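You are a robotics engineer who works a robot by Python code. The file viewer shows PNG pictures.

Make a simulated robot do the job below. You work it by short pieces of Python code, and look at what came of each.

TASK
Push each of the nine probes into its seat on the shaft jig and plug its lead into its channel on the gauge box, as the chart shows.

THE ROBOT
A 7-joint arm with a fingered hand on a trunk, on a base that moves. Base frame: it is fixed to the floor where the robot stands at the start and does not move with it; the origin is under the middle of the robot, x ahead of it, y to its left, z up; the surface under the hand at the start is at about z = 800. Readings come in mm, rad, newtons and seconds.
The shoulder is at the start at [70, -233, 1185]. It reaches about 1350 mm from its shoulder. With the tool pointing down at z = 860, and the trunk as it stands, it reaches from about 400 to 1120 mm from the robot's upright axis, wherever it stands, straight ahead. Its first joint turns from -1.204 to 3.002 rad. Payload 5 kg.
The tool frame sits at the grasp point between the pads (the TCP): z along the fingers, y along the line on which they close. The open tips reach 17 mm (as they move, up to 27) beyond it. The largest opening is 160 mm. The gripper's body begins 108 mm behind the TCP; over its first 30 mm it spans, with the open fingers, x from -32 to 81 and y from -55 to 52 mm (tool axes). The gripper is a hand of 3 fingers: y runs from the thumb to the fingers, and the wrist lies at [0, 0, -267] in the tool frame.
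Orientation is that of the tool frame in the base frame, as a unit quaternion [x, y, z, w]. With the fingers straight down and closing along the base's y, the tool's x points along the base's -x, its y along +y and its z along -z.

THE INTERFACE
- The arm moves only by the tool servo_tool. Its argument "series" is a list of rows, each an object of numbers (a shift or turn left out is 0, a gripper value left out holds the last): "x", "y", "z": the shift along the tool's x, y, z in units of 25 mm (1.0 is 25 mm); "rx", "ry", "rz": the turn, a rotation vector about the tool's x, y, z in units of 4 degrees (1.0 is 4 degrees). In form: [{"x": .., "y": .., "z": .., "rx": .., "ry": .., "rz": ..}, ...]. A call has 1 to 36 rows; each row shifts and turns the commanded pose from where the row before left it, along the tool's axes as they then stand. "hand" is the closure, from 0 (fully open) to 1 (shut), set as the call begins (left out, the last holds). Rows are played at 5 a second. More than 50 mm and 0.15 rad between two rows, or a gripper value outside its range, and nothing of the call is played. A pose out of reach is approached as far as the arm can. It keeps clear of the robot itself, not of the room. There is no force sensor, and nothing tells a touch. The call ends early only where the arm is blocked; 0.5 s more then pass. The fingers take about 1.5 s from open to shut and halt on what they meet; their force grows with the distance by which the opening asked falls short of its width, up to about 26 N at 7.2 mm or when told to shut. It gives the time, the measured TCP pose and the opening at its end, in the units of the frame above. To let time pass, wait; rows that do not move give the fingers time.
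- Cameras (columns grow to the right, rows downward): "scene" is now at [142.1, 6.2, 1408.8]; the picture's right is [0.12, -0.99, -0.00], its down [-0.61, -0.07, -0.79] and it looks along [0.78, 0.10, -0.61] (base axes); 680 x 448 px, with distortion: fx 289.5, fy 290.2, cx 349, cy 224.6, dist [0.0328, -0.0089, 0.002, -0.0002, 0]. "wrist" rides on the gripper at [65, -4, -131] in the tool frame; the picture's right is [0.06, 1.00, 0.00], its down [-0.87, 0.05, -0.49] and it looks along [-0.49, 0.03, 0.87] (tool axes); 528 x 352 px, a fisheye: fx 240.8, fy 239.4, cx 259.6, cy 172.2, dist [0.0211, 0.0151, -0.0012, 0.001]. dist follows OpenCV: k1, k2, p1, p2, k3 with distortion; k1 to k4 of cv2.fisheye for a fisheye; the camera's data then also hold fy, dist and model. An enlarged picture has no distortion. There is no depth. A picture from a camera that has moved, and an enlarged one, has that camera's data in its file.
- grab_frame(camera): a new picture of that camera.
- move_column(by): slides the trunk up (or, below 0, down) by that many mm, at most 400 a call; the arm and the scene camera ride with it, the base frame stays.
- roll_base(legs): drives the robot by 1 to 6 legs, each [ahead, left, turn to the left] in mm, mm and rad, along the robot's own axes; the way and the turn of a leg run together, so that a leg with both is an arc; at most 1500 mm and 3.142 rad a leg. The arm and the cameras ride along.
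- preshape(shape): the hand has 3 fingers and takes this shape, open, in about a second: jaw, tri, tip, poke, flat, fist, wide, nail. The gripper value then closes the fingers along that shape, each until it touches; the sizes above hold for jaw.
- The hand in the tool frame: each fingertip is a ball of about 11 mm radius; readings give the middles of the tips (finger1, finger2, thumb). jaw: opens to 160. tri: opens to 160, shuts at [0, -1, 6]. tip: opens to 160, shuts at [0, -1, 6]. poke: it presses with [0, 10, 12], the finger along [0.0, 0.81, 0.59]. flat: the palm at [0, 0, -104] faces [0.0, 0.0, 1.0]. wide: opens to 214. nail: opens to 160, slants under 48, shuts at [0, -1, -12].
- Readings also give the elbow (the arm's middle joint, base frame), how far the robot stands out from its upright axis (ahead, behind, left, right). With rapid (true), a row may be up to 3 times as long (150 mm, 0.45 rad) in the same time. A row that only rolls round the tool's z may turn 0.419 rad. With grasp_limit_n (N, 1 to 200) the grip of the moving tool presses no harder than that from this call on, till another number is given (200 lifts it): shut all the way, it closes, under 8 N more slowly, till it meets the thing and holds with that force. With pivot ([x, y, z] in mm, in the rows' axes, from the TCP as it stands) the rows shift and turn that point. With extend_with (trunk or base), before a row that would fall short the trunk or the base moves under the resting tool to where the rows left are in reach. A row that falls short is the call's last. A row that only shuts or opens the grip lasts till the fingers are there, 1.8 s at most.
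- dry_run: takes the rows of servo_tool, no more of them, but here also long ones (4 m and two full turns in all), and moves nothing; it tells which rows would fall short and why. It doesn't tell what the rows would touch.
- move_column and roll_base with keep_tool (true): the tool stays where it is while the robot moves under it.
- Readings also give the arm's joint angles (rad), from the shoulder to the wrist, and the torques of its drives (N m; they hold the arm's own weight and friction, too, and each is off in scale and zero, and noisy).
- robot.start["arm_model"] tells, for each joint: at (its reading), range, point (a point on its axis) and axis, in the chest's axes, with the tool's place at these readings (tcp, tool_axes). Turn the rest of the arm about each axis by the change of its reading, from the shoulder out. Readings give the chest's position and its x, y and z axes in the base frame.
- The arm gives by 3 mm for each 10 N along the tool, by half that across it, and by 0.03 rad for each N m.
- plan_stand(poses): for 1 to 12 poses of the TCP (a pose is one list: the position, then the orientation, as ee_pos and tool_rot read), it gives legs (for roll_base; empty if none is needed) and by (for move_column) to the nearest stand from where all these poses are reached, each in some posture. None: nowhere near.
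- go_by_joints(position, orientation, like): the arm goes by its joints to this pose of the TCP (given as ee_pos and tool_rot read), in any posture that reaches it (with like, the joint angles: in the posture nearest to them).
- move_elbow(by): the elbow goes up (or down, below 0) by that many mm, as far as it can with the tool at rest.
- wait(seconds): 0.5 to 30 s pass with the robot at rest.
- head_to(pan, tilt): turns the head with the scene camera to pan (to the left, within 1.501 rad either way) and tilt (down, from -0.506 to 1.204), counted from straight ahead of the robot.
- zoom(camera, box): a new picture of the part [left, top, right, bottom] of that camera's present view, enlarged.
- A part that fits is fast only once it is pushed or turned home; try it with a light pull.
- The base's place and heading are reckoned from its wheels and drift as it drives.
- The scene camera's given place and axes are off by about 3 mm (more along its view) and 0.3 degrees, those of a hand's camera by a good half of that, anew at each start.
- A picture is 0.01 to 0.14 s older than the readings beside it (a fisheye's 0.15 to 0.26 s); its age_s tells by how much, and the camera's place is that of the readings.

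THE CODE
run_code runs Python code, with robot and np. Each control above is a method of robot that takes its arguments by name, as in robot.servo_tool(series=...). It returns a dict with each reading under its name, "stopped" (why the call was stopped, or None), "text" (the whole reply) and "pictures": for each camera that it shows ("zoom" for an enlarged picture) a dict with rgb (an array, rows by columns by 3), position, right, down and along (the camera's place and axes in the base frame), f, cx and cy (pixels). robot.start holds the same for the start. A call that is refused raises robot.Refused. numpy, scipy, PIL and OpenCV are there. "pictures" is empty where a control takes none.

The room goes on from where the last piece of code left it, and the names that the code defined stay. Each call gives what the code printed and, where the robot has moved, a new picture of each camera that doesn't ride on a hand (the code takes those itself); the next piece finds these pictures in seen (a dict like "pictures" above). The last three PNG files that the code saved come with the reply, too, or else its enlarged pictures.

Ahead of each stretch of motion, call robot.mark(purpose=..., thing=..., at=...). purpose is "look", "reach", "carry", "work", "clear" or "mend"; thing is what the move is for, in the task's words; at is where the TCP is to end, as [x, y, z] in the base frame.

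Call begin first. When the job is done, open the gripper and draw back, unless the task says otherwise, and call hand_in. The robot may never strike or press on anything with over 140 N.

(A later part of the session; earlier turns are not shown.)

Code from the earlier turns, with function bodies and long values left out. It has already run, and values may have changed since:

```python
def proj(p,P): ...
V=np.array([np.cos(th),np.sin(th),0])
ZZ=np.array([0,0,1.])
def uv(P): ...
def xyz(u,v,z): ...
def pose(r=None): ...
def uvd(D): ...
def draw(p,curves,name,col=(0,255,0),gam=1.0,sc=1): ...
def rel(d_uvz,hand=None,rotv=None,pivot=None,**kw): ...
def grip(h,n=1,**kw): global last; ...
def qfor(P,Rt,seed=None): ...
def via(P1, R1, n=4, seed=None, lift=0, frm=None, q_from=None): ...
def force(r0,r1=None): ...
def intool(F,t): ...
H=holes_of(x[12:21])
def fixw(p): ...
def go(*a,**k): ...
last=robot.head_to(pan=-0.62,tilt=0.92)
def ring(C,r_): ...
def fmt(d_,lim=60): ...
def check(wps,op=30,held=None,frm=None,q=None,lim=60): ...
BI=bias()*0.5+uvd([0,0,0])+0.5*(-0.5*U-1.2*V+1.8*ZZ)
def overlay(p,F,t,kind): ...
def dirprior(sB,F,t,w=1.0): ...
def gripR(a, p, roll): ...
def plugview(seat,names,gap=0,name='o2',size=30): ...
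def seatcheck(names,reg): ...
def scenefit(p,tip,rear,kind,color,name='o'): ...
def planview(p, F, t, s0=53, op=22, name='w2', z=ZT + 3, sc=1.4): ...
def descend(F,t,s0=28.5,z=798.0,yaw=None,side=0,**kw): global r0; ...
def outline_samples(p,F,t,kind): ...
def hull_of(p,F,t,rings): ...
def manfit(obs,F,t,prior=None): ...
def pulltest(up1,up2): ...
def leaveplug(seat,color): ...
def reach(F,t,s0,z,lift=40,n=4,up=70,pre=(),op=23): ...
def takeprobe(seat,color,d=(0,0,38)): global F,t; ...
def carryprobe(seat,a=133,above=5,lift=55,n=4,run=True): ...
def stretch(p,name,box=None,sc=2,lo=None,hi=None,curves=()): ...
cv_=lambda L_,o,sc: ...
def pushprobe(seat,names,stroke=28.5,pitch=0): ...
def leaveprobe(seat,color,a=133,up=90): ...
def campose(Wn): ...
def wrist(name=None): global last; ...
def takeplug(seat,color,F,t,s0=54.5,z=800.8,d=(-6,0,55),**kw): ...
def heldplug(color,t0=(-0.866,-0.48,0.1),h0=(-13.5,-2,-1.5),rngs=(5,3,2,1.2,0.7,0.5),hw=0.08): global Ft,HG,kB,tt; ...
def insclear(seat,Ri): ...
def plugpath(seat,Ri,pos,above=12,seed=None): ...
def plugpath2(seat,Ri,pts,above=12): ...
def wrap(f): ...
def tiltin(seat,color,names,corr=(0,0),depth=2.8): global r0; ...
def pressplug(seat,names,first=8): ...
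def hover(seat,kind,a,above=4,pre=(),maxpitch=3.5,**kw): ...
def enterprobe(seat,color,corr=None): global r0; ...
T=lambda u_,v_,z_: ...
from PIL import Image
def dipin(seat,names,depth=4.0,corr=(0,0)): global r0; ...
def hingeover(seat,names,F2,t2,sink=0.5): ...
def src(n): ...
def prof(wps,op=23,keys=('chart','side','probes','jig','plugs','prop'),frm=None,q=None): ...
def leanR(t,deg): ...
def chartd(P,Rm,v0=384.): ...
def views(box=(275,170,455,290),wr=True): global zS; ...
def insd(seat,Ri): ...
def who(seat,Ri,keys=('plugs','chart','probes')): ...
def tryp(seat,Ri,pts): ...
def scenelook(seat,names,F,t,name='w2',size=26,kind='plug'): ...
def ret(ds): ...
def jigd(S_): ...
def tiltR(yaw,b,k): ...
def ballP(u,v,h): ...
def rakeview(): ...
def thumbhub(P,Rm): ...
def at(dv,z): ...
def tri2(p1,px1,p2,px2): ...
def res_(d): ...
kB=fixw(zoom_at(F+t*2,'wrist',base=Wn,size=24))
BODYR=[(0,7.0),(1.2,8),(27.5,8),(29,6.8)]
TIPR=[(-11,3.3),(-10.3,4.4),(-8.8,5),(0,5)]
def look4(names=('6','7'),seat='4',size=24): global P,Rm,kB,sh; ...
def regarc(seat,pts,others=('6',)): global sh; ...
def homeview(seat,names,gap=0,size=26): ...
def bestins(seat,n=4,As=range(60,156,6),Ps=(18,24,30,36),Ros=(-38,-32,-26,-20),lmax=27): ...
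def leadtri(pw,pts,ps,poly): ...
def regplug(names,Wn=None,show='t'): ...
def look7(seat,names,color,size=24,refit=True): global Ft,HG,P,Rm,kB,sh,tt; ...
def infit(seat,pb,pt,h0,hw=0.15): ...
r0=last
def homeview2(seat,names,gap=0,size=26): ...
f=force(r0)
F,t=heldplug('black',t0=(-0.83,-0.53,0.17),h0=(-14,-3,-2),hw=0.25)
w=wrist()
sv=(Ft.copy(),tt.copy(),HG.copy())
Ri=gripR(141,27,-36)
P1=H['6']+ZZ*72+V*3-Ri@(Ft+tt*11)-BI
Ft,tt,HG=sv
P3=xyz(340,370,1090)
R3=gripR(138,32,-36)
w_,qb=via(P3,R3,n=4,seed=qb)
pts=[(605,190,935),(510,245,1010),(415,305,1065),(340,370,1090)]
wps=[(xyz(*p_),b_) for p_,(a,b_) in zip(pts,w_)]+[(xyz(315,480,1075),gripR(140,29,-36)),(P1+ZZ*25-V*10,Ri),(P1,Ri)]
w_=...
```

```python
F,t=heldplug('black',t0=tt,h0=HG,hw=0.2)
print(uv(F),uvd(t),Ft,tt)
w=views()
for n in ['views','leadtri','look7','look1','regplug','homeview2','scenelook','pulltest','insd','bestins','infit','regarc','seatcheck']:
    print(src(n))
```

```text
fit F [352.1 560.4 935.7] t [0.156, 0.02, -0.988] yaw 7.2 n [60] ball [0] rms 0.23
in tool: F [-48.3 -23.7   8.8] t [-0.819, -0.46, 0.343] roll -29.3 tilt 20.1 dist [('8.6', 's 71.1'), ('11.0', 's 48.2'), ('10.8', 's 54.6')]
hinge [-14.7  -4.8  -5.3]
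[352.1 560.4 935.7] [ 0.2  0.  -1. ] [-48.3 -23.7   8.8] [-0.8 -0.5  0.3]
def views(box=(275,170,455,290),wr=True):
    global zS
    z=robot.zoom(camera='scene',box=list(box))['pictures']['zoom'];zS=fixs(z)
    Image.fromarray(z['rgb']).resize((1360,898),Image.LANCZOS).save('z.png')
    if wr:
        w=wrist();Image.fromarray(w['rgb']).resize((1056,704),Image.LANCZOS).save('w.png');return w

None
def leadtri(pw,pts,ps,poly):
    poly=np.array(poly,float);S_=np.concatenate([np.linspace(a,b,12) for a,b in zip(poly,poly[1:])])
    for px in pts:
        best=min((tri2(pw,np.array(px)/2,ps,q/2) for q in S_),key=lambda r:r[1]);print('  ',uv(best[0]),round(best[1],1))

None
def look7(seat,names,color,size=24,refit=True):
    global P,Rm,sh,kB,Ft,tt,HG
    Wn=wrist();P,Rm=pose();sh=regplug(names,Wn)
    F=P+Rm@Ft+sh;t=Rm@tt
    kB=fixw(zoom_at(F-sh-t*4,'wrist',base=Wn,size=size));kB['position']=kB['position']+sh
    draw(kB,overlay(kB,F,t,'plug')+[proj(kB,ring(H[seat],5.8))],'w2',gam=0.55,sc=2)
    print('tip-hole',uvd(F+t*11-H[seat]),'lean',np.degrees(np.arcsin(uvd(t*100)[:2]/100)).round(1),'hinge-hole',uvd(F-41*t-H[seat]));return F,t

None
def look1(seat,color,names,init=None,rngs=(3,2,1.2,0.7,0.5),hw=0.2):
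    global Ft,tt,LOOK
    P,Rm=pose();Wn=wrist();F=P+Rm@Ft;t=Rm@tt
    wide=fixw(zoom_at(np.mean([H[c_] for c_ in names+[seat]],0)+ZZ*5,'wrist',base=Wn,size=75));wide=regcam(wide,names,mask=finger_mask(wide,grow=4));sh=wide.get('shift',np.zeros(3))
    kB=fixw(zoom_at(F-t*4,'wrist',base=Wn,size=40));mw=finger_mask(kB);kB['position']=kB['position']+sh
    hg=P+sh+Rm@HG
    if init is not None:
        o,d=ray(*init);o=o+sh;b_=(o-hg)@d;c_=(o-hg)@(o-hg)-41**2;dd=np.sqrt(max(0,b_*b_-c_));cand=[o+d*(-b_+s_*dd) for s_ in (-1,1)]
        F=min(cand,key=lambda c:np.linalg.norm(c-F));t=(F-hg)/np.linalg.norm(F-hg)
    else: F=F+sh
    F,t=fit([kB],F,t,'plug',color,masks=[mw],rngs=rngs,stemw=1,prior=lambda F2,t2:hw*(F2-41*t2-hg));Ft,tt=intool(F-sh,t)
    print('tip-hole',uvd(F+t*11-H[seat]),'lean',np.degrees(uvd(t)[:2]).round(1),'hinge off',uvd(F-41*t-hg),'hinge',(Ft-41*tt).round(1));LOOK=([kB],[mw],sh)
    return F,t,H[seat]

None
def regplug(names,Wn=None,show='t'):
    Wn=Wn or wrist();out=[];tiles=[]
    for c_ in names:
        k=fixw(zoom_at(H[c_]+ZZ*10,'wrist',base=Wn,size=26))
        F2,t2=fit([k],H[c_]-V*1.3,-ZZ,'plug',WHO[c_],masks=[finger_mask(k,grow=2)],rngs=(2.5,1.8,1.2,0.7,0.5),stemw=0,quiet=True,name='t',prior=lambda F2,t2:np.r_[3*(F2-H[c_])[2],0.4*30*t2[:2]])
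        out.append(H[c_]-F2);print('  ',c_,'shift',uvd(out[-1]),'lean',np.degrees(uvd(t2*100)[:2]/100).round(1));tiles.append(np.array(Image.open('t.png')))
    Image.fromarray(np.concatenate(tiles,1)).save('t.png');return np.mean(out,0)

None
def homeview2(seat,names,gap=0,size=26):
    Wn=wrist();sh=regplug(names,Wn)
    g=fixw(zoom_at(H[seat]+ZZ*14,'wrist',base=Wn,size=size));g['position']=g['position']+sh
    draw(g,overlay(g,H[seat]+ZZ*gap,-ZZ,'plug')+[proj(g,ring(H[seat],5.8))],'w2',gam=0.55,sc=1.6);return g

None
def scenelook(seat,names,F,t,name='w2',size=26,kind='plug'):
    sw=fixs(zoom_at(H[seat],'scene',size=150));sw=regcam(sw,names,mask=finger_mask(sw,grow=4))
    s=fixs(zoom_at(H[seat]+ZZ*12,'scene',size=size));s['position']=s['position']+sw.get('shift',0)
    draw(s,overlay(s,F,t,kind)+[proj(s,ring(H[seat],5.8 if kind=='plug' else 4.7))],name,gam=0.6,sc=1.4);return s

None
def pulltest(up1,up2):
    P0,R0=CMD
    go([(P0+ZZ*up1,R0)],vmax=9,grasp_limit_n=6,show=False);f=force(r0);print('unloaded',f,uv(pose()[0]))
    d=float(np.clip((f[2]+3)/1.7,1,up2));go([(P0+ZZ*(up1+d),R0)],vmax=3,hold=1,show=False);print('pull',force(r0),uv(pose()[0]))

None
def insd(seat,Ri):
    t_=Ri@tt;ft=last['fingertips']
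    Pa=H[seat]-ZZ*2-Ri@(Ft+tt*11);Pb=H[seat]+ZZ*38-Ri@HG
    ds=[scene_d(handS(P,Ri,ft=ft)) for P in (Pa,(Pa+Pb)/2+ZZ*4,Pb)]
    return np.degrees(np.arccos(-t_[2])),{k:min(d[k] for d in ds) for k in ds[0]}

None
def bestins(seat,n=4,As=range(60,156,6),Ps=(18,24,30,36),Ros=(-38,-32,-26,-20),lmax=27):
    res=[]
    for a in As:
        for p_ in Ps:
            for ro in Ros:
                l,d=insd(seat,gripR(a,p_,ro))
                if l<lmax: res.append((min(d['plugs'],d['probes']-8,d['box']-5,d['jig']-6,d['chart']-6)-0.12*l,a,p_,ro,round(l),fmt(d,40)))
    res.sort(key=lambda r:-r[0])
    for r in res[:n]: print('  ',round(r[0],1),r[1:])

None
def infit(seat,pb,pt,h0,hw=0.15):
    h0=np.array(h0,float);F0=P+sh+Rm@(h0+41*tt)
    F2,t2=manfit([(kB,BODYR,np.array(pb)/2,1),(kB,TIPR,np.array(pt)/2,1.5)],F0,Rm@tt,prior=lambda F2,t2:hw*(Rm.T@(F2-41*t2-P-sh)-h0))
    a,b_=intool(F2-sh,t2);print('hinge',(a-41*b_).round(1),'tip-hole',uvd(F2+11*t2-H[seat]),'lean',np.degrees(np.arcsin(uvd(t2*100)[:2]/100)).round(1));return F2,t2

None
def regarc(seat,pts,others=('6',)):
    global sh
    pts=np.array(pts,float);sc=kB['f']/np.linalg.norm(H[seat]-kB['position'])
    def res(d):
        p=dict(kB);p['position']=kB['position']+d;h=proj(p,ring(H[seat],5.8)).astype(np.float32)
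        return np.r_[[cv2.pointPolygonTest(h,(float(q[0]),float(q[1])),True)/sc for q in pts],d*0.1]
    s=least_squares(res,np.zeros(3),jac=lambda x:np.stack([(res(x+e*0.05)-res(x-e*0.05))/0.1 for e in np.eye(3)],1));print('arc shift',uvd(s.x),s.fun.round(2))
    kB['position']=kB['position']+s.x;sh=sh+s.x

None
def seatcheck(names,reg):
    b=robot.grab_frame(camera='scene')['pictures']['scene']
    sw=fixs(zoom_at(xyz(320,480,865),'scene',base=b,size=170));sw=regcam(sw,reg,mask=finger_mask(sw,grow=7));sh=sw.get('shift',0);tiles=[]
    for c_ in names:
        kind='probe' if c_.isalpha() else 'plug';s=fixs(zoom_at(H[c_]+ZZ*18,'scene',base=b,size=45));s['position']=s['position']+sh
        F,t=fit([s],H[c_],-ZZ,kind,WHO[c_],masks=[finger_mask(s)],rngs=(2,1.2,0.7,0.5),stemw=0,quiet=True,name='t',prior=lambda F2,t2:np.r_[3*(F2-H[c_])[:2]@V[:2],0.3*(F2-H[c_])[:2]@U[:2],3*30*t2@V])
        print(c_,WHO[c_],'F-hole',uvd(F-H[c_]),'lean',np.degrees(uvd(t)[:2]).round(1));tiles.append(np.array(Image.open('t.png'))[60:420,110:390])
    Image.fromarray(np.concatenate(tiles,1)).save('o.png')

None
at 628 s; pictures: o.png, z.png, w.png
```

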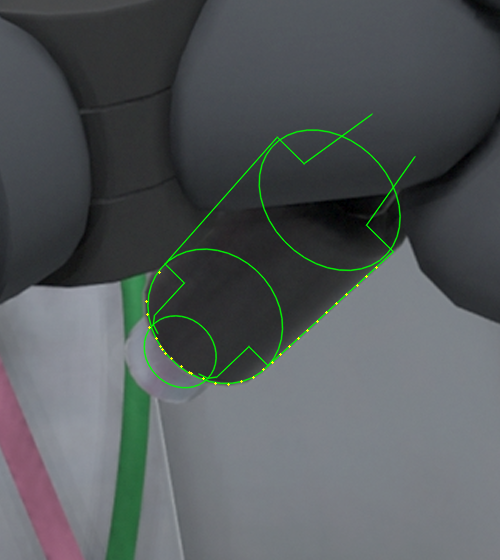

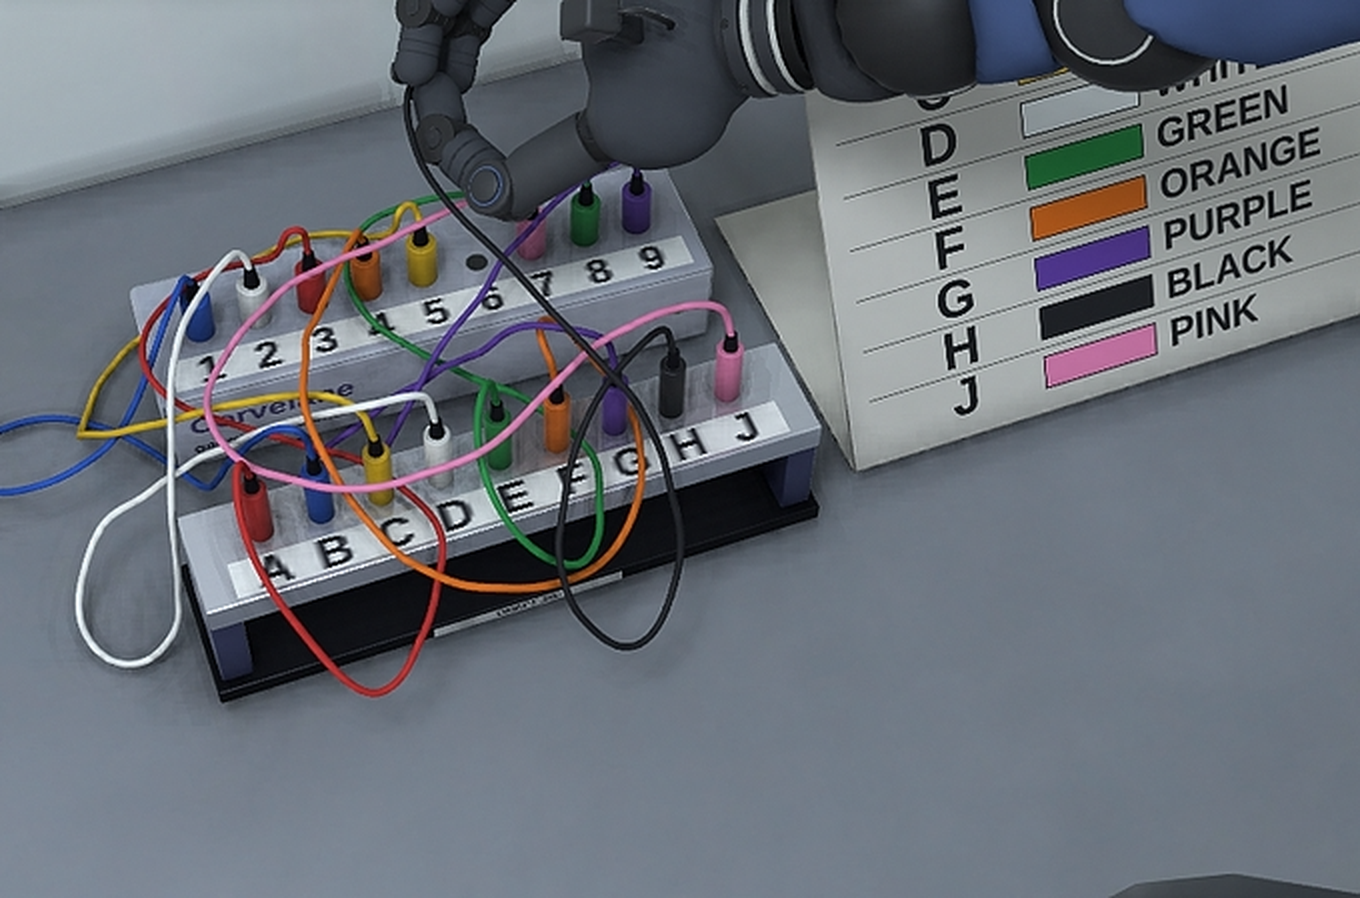

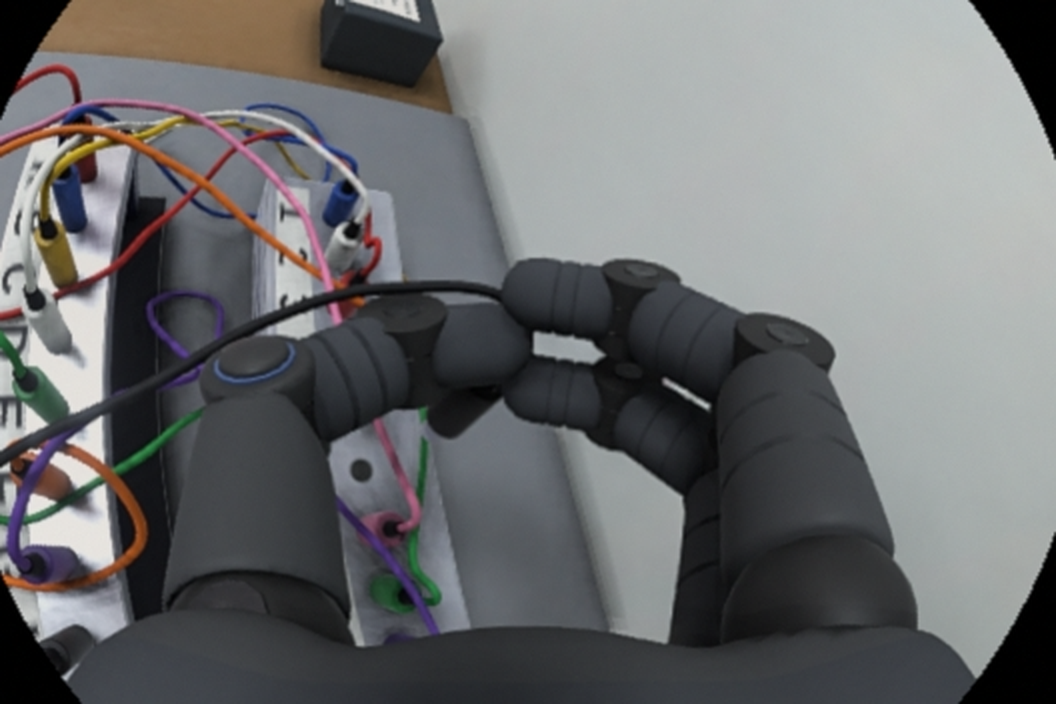

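```python
draw(kB,[],'w2',gam=0.5,sc=2)
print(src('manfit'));print(BODYR,TIPR)
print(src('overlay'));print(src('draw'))
print('pink');leadtri(fixw(w),[(378,420),(390,452),(405,485),(415,510),(335,310),(320,260),(300,215),(265,170)],zS,[(215,400),(225,350),(270,298),(330,262),(400,228),(465,205),(520,190)])
print('green');leadtri(fixw(w),[(424,450),(422,490),(424,415)],zS,[(345,280),(355,235),(380,215),(420,200),(460,194),(520,185)])
print('purple');leadtri(fixw(w),[(340,505),(365,535),(395,565),(420,600)],zS,[(400,420),(440,355),(475,295),(510,245),(550,205),(600,172),(630,160)])
```

```text
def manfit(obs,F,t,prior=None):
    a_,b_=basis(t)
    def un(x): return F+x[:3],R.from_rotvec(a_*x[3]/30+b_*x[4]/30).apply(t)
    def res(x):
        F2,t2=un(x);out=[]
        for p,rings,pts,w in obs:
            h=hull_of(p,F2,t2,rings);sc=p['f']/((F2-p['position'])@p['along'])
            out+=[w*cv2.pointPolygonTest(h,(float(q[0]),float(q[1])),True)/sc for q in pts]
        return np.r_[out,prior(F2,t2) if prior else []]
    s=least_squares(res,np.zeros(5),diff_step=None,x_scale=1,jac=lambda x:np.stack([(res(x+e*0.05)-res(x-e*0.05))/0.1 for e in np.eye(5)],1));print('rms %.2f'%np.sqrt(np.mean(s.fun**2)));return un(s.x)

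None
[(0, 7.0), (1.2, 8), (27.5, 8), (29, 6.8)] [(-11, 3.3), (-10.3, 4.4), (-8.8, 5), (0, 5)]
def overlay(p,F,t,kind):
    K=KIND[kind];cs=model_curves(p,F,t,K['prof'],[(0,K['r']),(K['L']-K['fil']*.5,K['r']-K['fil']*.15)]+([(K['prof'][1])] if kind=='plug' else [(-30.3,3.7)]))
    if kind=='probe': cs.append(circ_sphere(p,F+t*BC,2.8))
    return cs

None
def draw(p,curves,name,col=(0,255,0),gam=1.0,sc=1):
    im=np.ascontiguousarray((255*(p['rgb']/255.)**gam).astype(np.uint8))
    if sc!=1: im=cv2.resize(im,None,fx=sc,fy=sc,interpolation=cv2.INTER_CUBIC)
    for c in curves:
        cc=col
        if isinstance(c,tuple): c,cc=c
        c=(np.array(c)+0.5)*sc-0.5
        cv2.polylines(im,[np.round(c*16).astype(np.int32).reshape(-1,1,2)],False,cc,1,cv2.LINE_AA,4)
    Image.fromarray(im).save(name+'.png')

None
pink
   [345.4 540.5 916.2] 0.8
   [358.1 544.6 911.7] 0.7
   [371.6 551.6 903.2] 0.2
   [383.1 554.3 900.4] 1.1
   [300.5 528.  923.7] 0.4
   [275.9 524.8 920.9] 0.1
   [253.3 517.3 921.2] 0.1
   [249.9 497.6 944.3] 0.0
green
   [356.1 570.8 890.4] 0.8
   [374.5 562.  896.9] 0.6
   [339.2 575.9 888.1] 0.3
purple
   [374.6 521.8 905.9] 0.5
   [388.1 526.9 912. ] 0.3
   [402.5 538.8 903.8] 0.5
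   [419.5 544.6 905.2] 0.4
at 628 s; pictures: w2.png
```

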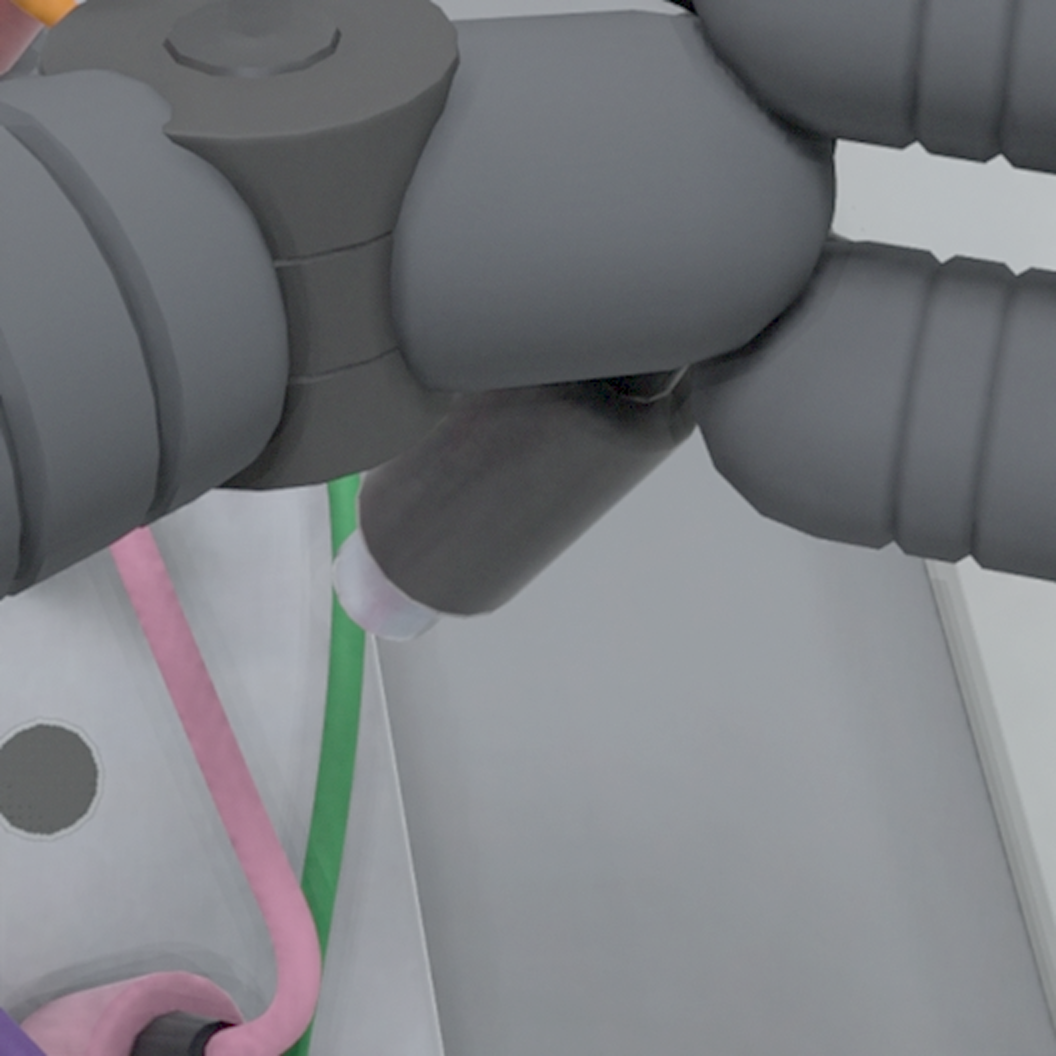

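```python
P,Rm=pose();sh=np.zeros(3)
pb=[(495,609),(560,555),(620,498),(680,444),(470,616),(440,611),(400,591),(372,555),(360,520),(361,485),(385,459)]
pt=[(334,580),(340,553),(344,608),(365,630),(395,641),(420,635),(435,621),(352,535)]
F,t=infit('6',pb,pt,(-13.2,-1.9,-3.5),hw=0.15)
Ft,tt=intool(F,t);HG=Ft-41*tt
draw(kB,overlay(kB,F,t,'plug'),'w2',gam=0.5,sc=2)
print(uv(F),uv(F+11*t),uv(H['6']))
```

```text
rms 0.16
in tool: F [-46.5 -24.1   5.3] t [-0.82, -0.529, 0.218] roll -32.9 tilt 12.6 dist [('9.8', 's 68.6'), ('11.5', 's 45.7'), ('14.1', 's 51.0')]
hinge [-12.9  -2.4  -3.7] tip-hole [-1.1  5.5 70.4] lean [12.9 -6. ]
in tool: F [-46.5 -24.1   5.3] t [-0.82, -0.529, 0.218] roll -32.9 tilt 12.6 dist [('9.8', 's 68.6'), ('11.5', 's 45.7'), ('14.1', 's 51.0')]
[353.3 557.7 938.3] [355.7 556.5 927.7] [356.8 551.  857.2]
at 628 s; pictures: w2.png
```

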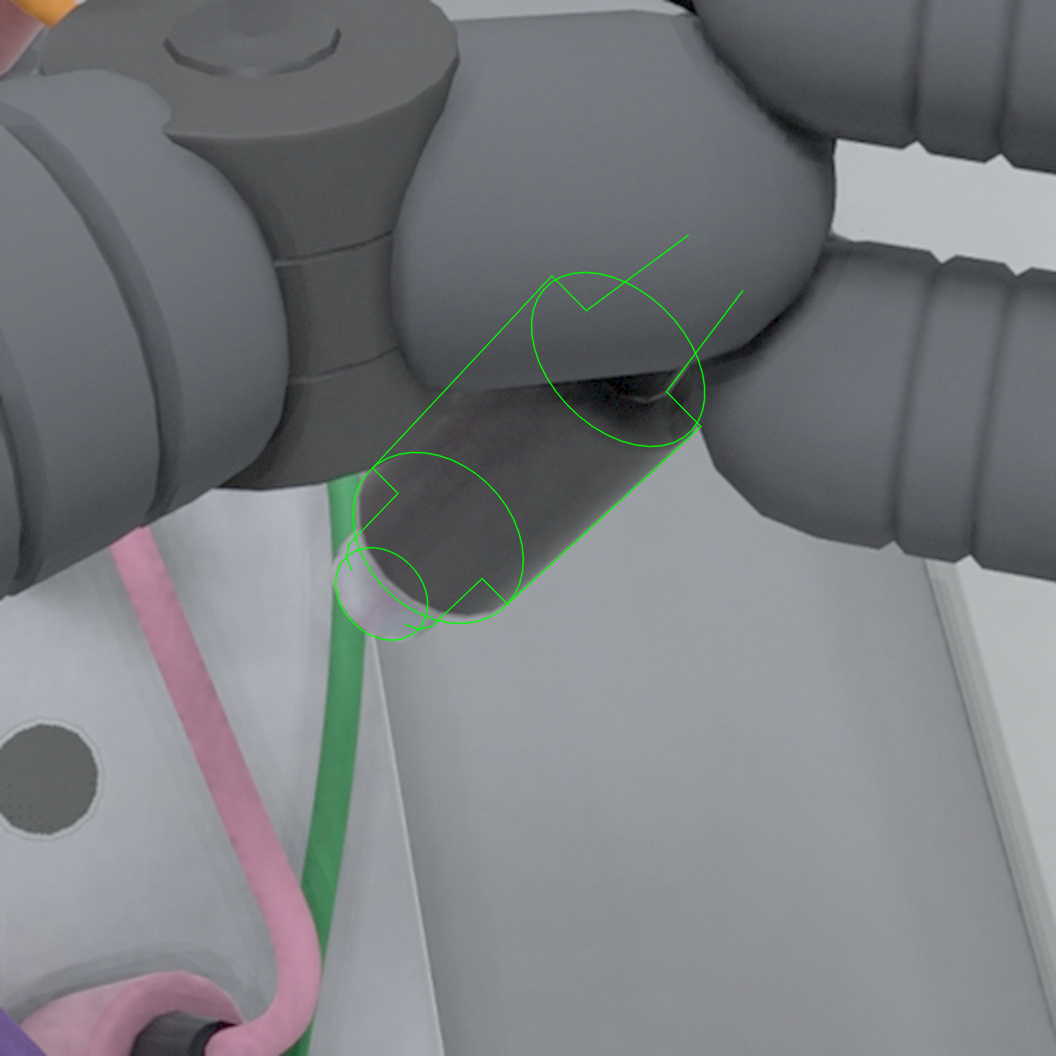

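```python
bestins('6',n=10,As=range(132,153,3),Ps=(22,25,28,31,34),Ros=(-48,-44,-40,-36,-32),lmax=25)
for a in [(141,27,-36),(142,28,-40),(144,30,-42)]:
    l,d=insd('6',gripR(*a));print(a,round(l,1),fmt(d,40),uvd(gripR(*a)@tt*100))
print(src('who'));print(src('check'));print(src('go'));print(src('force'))
```

```text
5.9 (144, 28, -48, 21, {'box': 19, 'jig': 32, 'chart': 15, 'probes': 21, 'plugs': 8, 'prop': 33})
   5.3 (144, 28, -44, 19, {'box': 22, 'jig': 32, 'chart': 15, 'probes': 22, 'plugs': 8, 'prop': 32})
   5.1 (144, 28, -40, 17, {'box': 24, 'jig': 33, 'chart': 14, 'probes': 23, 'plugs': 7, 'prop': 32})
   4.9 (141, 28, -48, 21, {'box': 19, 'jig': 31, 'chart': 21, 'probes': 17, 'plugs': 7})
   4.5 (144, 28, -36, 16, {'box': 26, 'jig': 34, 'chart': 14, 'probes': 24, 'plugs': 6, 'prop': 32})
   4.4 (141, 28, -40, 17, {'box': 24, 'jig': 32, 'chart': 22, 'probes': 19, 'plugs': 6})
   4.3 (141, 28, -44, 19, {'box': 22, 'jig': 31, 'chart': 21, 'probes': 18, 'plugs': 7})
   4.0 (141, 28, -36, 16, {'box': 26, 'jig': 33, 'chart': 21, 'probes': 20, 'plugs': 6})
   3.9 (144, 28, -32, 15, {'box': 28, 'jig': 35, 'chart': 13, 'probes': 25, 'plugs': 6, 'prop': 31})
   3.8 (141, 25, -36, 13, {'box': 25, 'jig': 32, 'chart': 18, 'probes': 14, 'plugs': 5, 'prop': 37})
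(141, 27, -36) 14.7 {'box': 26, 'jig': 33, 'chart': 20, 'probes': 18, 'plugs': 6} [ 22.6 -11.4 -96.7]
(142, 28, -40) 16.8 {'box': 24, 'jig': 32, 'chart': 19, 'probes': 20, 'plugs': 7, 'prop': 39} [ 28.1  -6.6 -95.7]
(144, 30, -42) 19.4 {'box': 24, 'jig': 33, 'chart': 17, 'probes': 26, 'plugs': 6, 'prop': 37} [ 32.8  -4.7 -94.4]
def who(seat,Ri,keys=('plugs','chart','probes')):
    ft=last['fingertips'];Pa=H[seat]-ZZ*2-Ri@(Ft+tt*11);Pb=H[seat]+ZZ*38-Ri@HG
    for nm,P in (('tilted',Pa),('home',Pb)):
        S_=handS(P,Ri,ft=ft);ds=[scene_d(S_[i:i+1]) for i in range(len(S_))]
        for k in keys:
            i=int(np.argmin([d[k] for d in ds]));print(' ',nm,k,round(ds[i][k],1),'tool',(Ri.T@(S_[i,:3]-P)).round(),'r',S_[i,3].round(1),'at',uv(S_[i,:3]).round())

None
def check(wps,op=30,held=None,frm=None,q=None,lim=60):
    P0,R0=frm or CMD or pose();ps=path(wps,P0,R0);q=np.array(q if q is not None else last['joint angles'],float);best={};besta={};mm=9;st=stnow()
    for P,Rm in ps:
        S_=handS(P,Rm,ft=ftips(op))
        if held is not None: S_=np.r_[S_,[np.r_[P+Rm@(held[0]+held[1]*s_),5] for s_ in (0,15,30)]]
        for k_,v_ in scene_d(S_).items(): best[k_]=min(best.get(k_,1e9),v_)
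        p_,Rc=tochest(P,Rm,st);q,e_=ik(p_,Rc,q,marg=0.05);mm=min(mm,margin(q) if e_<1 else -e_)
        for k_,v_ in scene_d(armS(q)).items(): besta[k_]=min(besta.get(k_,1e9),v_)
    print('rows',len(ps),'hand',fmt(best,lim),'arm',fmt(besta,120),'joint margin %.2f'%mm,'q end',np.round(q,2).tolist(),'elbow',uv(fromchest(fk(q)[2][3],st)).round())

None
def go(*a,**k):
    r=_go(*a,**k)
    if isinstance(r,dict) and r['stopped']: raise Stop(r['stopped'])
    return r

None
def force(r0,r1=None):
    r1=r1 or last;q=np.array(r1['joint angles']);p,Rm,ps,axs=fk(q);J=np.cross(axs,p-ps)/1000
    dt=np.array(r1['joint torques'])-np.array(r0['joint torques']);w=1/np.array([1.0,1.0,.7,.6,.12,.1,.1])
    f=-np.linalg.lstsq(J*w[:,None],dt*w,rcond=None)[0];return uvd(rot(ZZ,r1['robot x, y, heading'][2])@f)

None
at 628 s; pictures: none, as the robot has not moved
```

```python
Ri=gripR(142,27,-38)
l,d=insd('6',Ri);print(l,fmt(d,40))
tipo=Ri@(Ft+11*tt)
wps=[(xyz(357,558,900)-tipo,Ri),(xyz(357,555.5,880)-tipo,Ri),(H['6']+ZZ*7.5-tipo,Ri)]
check(wps,op=0)
robot.mark(purpose='carry',thing='black plug',at=[float(x) for x in wps[-1][0]])
rA=last
go(wps,vmax=12,hold=2)
print(force(rA))
F,t=look7('6',['7','8'],'black')
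w=views()
```

```text
15.184251473905471 {'box': 25, 'jig': 32, 'chart': 18, 'probes': 19, 'plugs': 6, 'prop': 37}
rows 3 hand {'box': 42, 'jig': 45, 'chart': 31, 'probes': 36, 'plugs': 13, 'prop': 52} arm {'chart': 52, 'probes': 92, 'prop': 53} joint margin 0.78 q end [0.86, 1.24, -1.69, 1.66, 0.24, 0.16, 2.09] elbow [ 777.  122. 1391.]
t 629.6 rows 9 tcp [334.3 556.9 924.2] err [0.8 1.1 0.6] rot err deg [ 0.  -0.2 -0. ] open 0.1 q [0.873, 1.248, -1.691, 1.667, 0.232, 0.143, 2.075] chest z 1535.2
[-1.9  2.4 -1.2]
   7 shift [-0.1  0.2 -0. ] lean [-1.   0.4]
   8 shift [-0.8 -0.1  0. ] lean [-1.5  0.6]
tip-hole [1.4 3.4 8.8] lean [14.4 -4.3] hinge-hole [-11.5   7.4  59. ]
at 630 s; pictures: scene, w2.png, z.png, w.png
```

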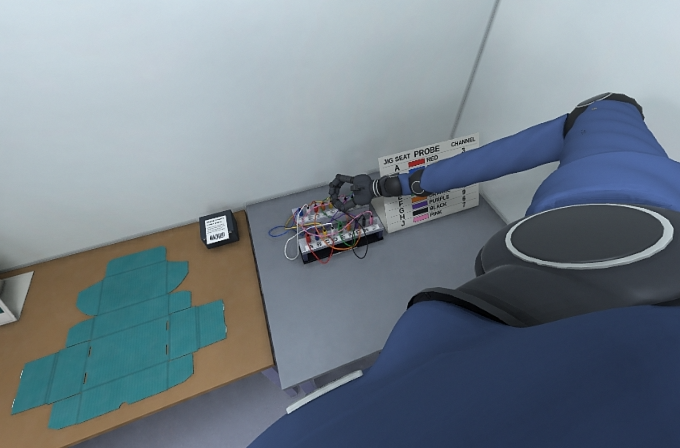

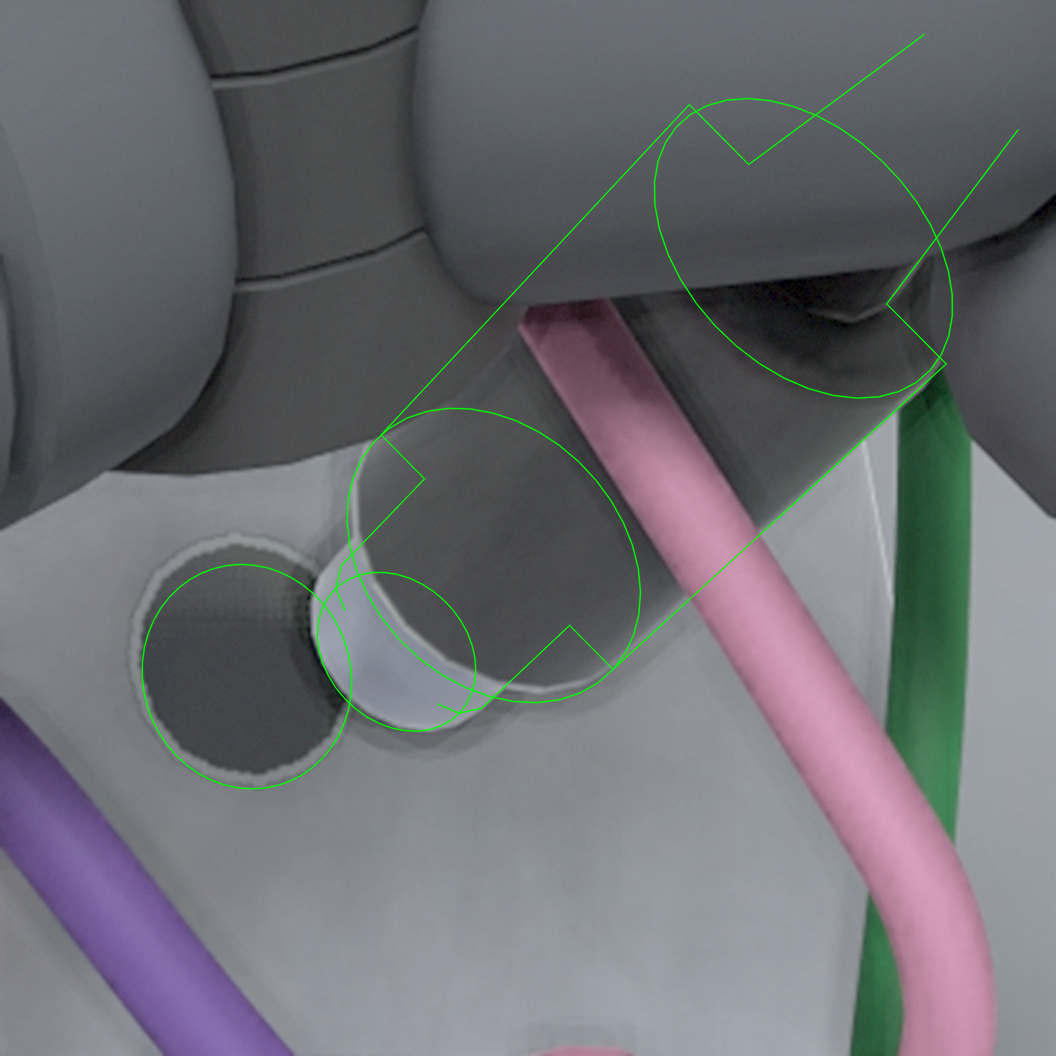

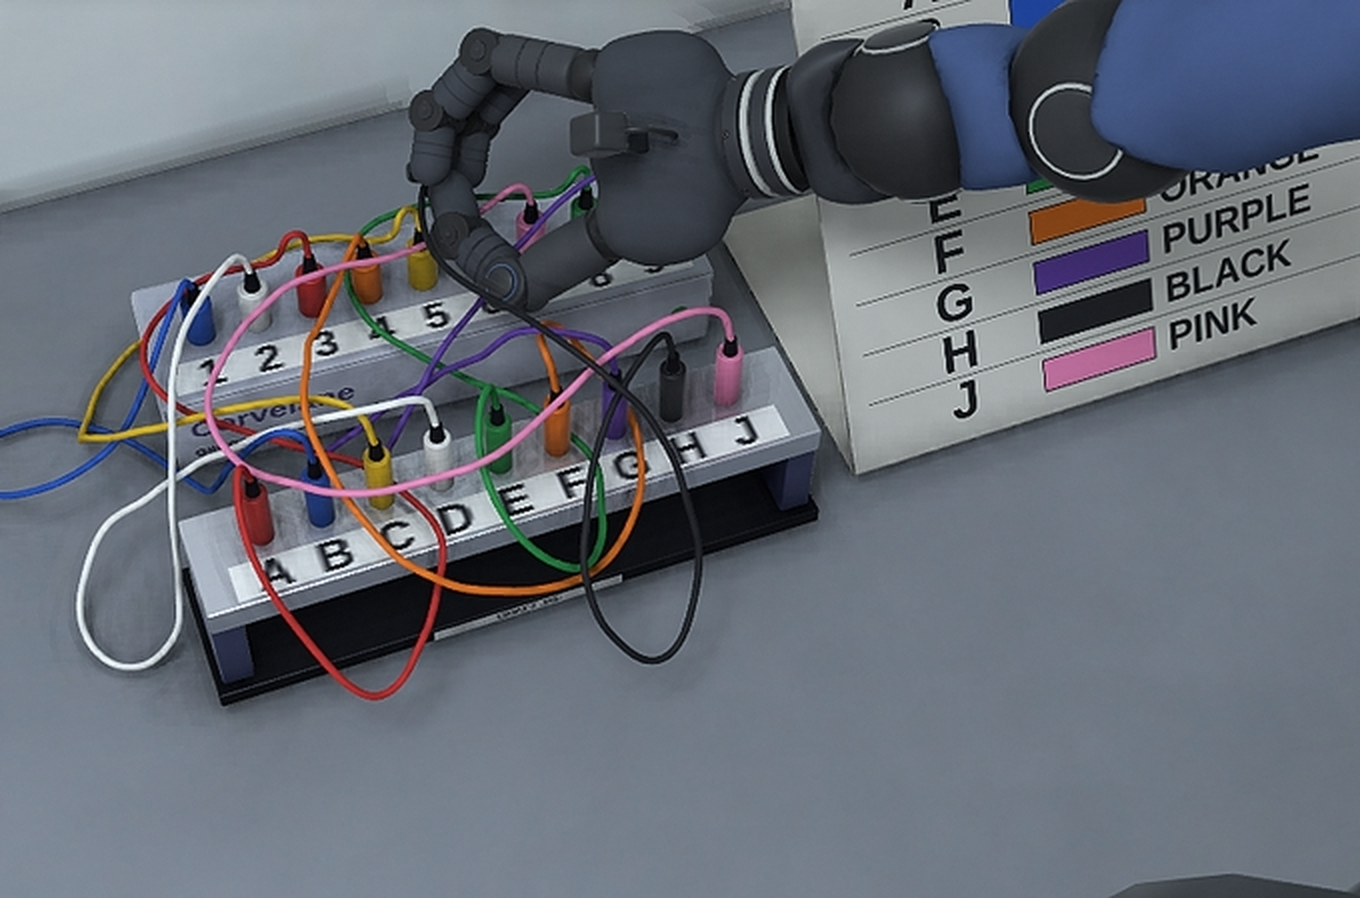

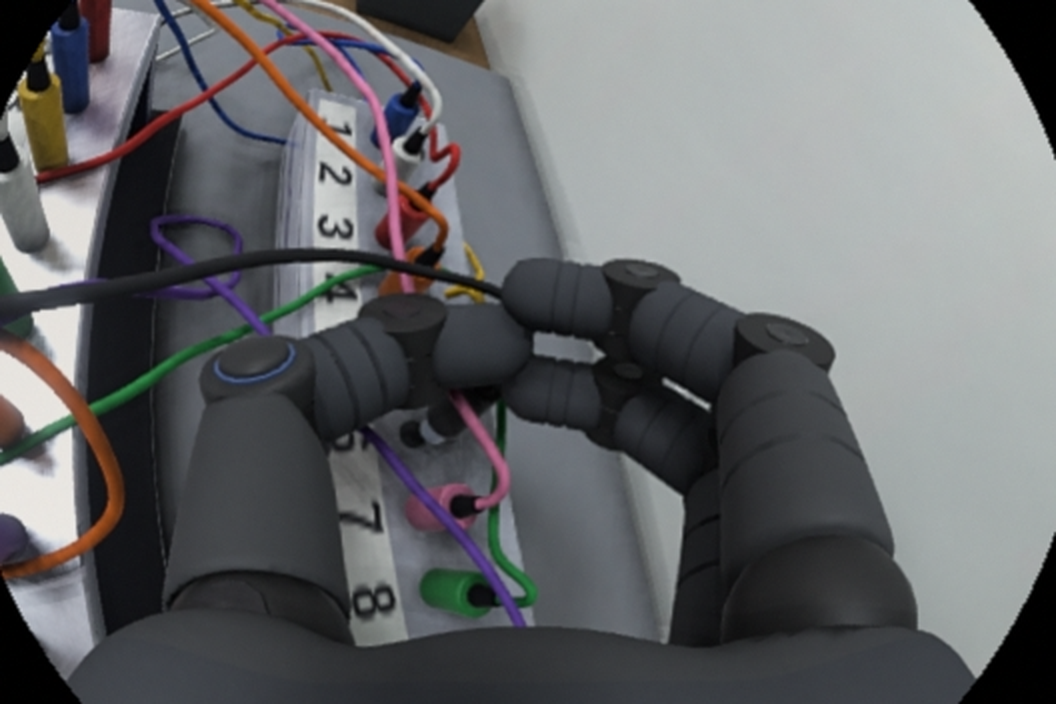

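```python
regarc('6',np.array([(238,544),(185,561),(152,598),(139,660),(153,722),(196,764),(250,776),(298,760),(330,728),(288,558)])/2)
pb=[(612,668),(660,624),(790,504),(880,423),(540,690),(490,683),(430,648),(380,583),(358,520),(360,465),(440,395),(490,345)]
pt=[(311,605),(322,565),(320,655),(345,693),(385,722),(430,731),(465,722),(485,704),(345,547)]
F,t=infit('6',pb,pt,HG,hw=0.3)
draw(kB,overlay(kB,F,t,'plug')+[proj(kB,ring(H['6'],5.8))],'w2',gam=0.55,sc=2)
```

```text
arc shift [ 0.5  1.1 -2. ] [-0.2 -0.1  0.   0.1 -0.1 -0.2 -0.1 -0.   0.  -0.2  0.1 -0.  -0.2]
rms 0.36
in tool: F [-46.5 -24.1   5.3] t [-0.81, -0.544, 0.22] roll -33.9 tilt 12.7 dist [('10.9', 's 68.5'), ('10.9', 's 45.9'), ('14.8', 's 50.9')]
hinge [-13.3  -1.9  -3.7] tip-hole [1.7 4.3 6.7] lean [13.7 -5.1]
at 630 s; pictures: w2.png
```

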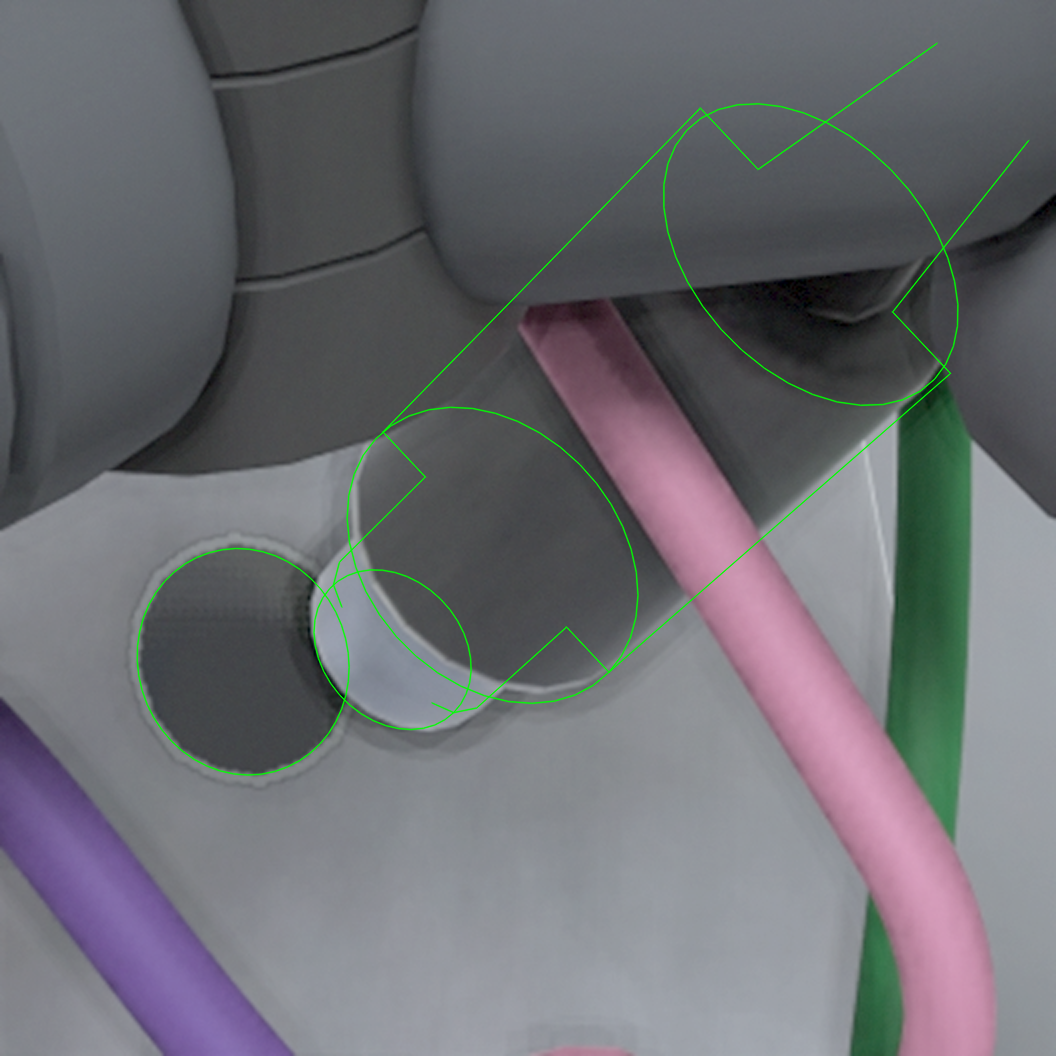

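```python
Ft,tt=intool(F-sh,t)
robot.mark(purpose='work',thing='black plug into channel 6',at=[float(x) for x in H['6']+ZZ*38-Rm@HG])
r0=last
rel([-1.6,-3.9,-5.0],vmax=4,hold=2)
print(force(r0))
F,t=look7('6',['7','8'],'black')
```

```text
in tool: F [-46.5 -24.1   5.3] t [-0.81, -0.544, 0.22] roll -33.9 tilt 12.7 dist [('10.9', 's 68.5'), ('10.9', 's 45.9'), ('14.8', 's 50.9')]
t 630.9 rows 6 tcp [333.2 553.1 919.9] err [1.3 1.2 1.3] rot err deg [ 0.  -0.2 -0. ] open 0.1 q [0.864, 1.244, -1.693, 1.667, 0.241, 0.14, 2.072] chest z 1535.2
[ 0.  -0.4  0.2]
   7 shift [-0.7  0.7 -0. ] lean [-0.9  1. ]
   8 shift [-1.3  0.3  0. ] lean [-1.1  1.4]
tip-hole [-0.2 -0.5  3.1] lean [13.8 -5.1] hinge-hole [-12.6   4.1  53.3]
at 631 s; pictures: scene, t.png, w2.png
```

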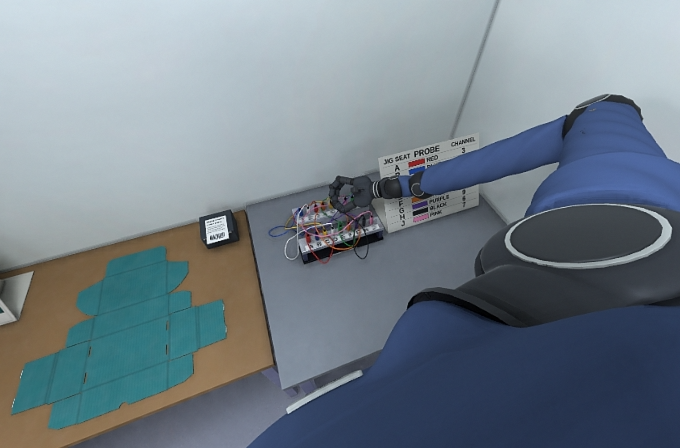

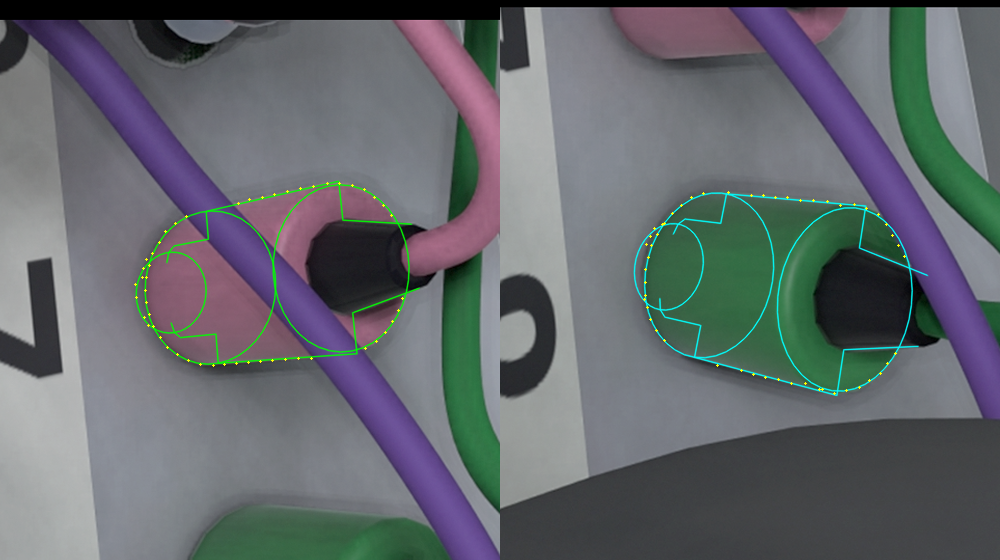

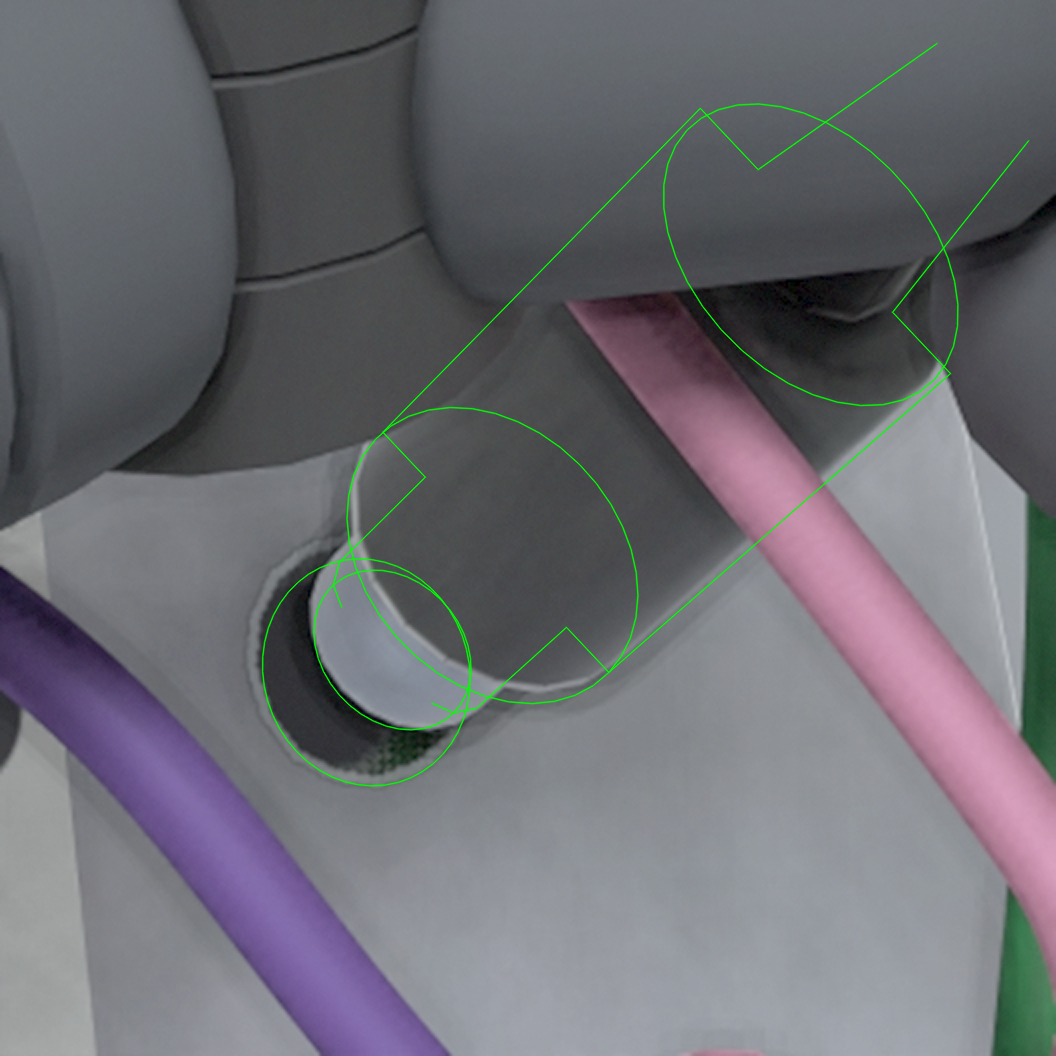

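```python
rel([-0.2,0.0,-7.0],vmax=3,hold=2)
print(force(r0))
F,t=look7('6',['7','8'],'black')
```

```text
t 632.2 rows 6 tcp [334.3 554.  913. ] err [2.6 2.1 1.4] rot err deg [ 0.  -0.2 -0. ] open 0.1 q [0.855, 1.234, -1.691, 1.653, 0.248, 0.145, 2.07] chest z 1535.2
[ 0.2 -0.6  3.4]
   7 shift [ 0.1  0.5 -0. ] lean [-0.8  1.3]
   8 shift [-0.3  0.2  0. ] lean [-0.7  1.6]
tip-hole [-0.4  0.6 -4. ] lean [13.9 -5.1] hinge-hole [-12.8   5.2  46.2]
at 632 s; pictures: scene, t.png, w2.png
```

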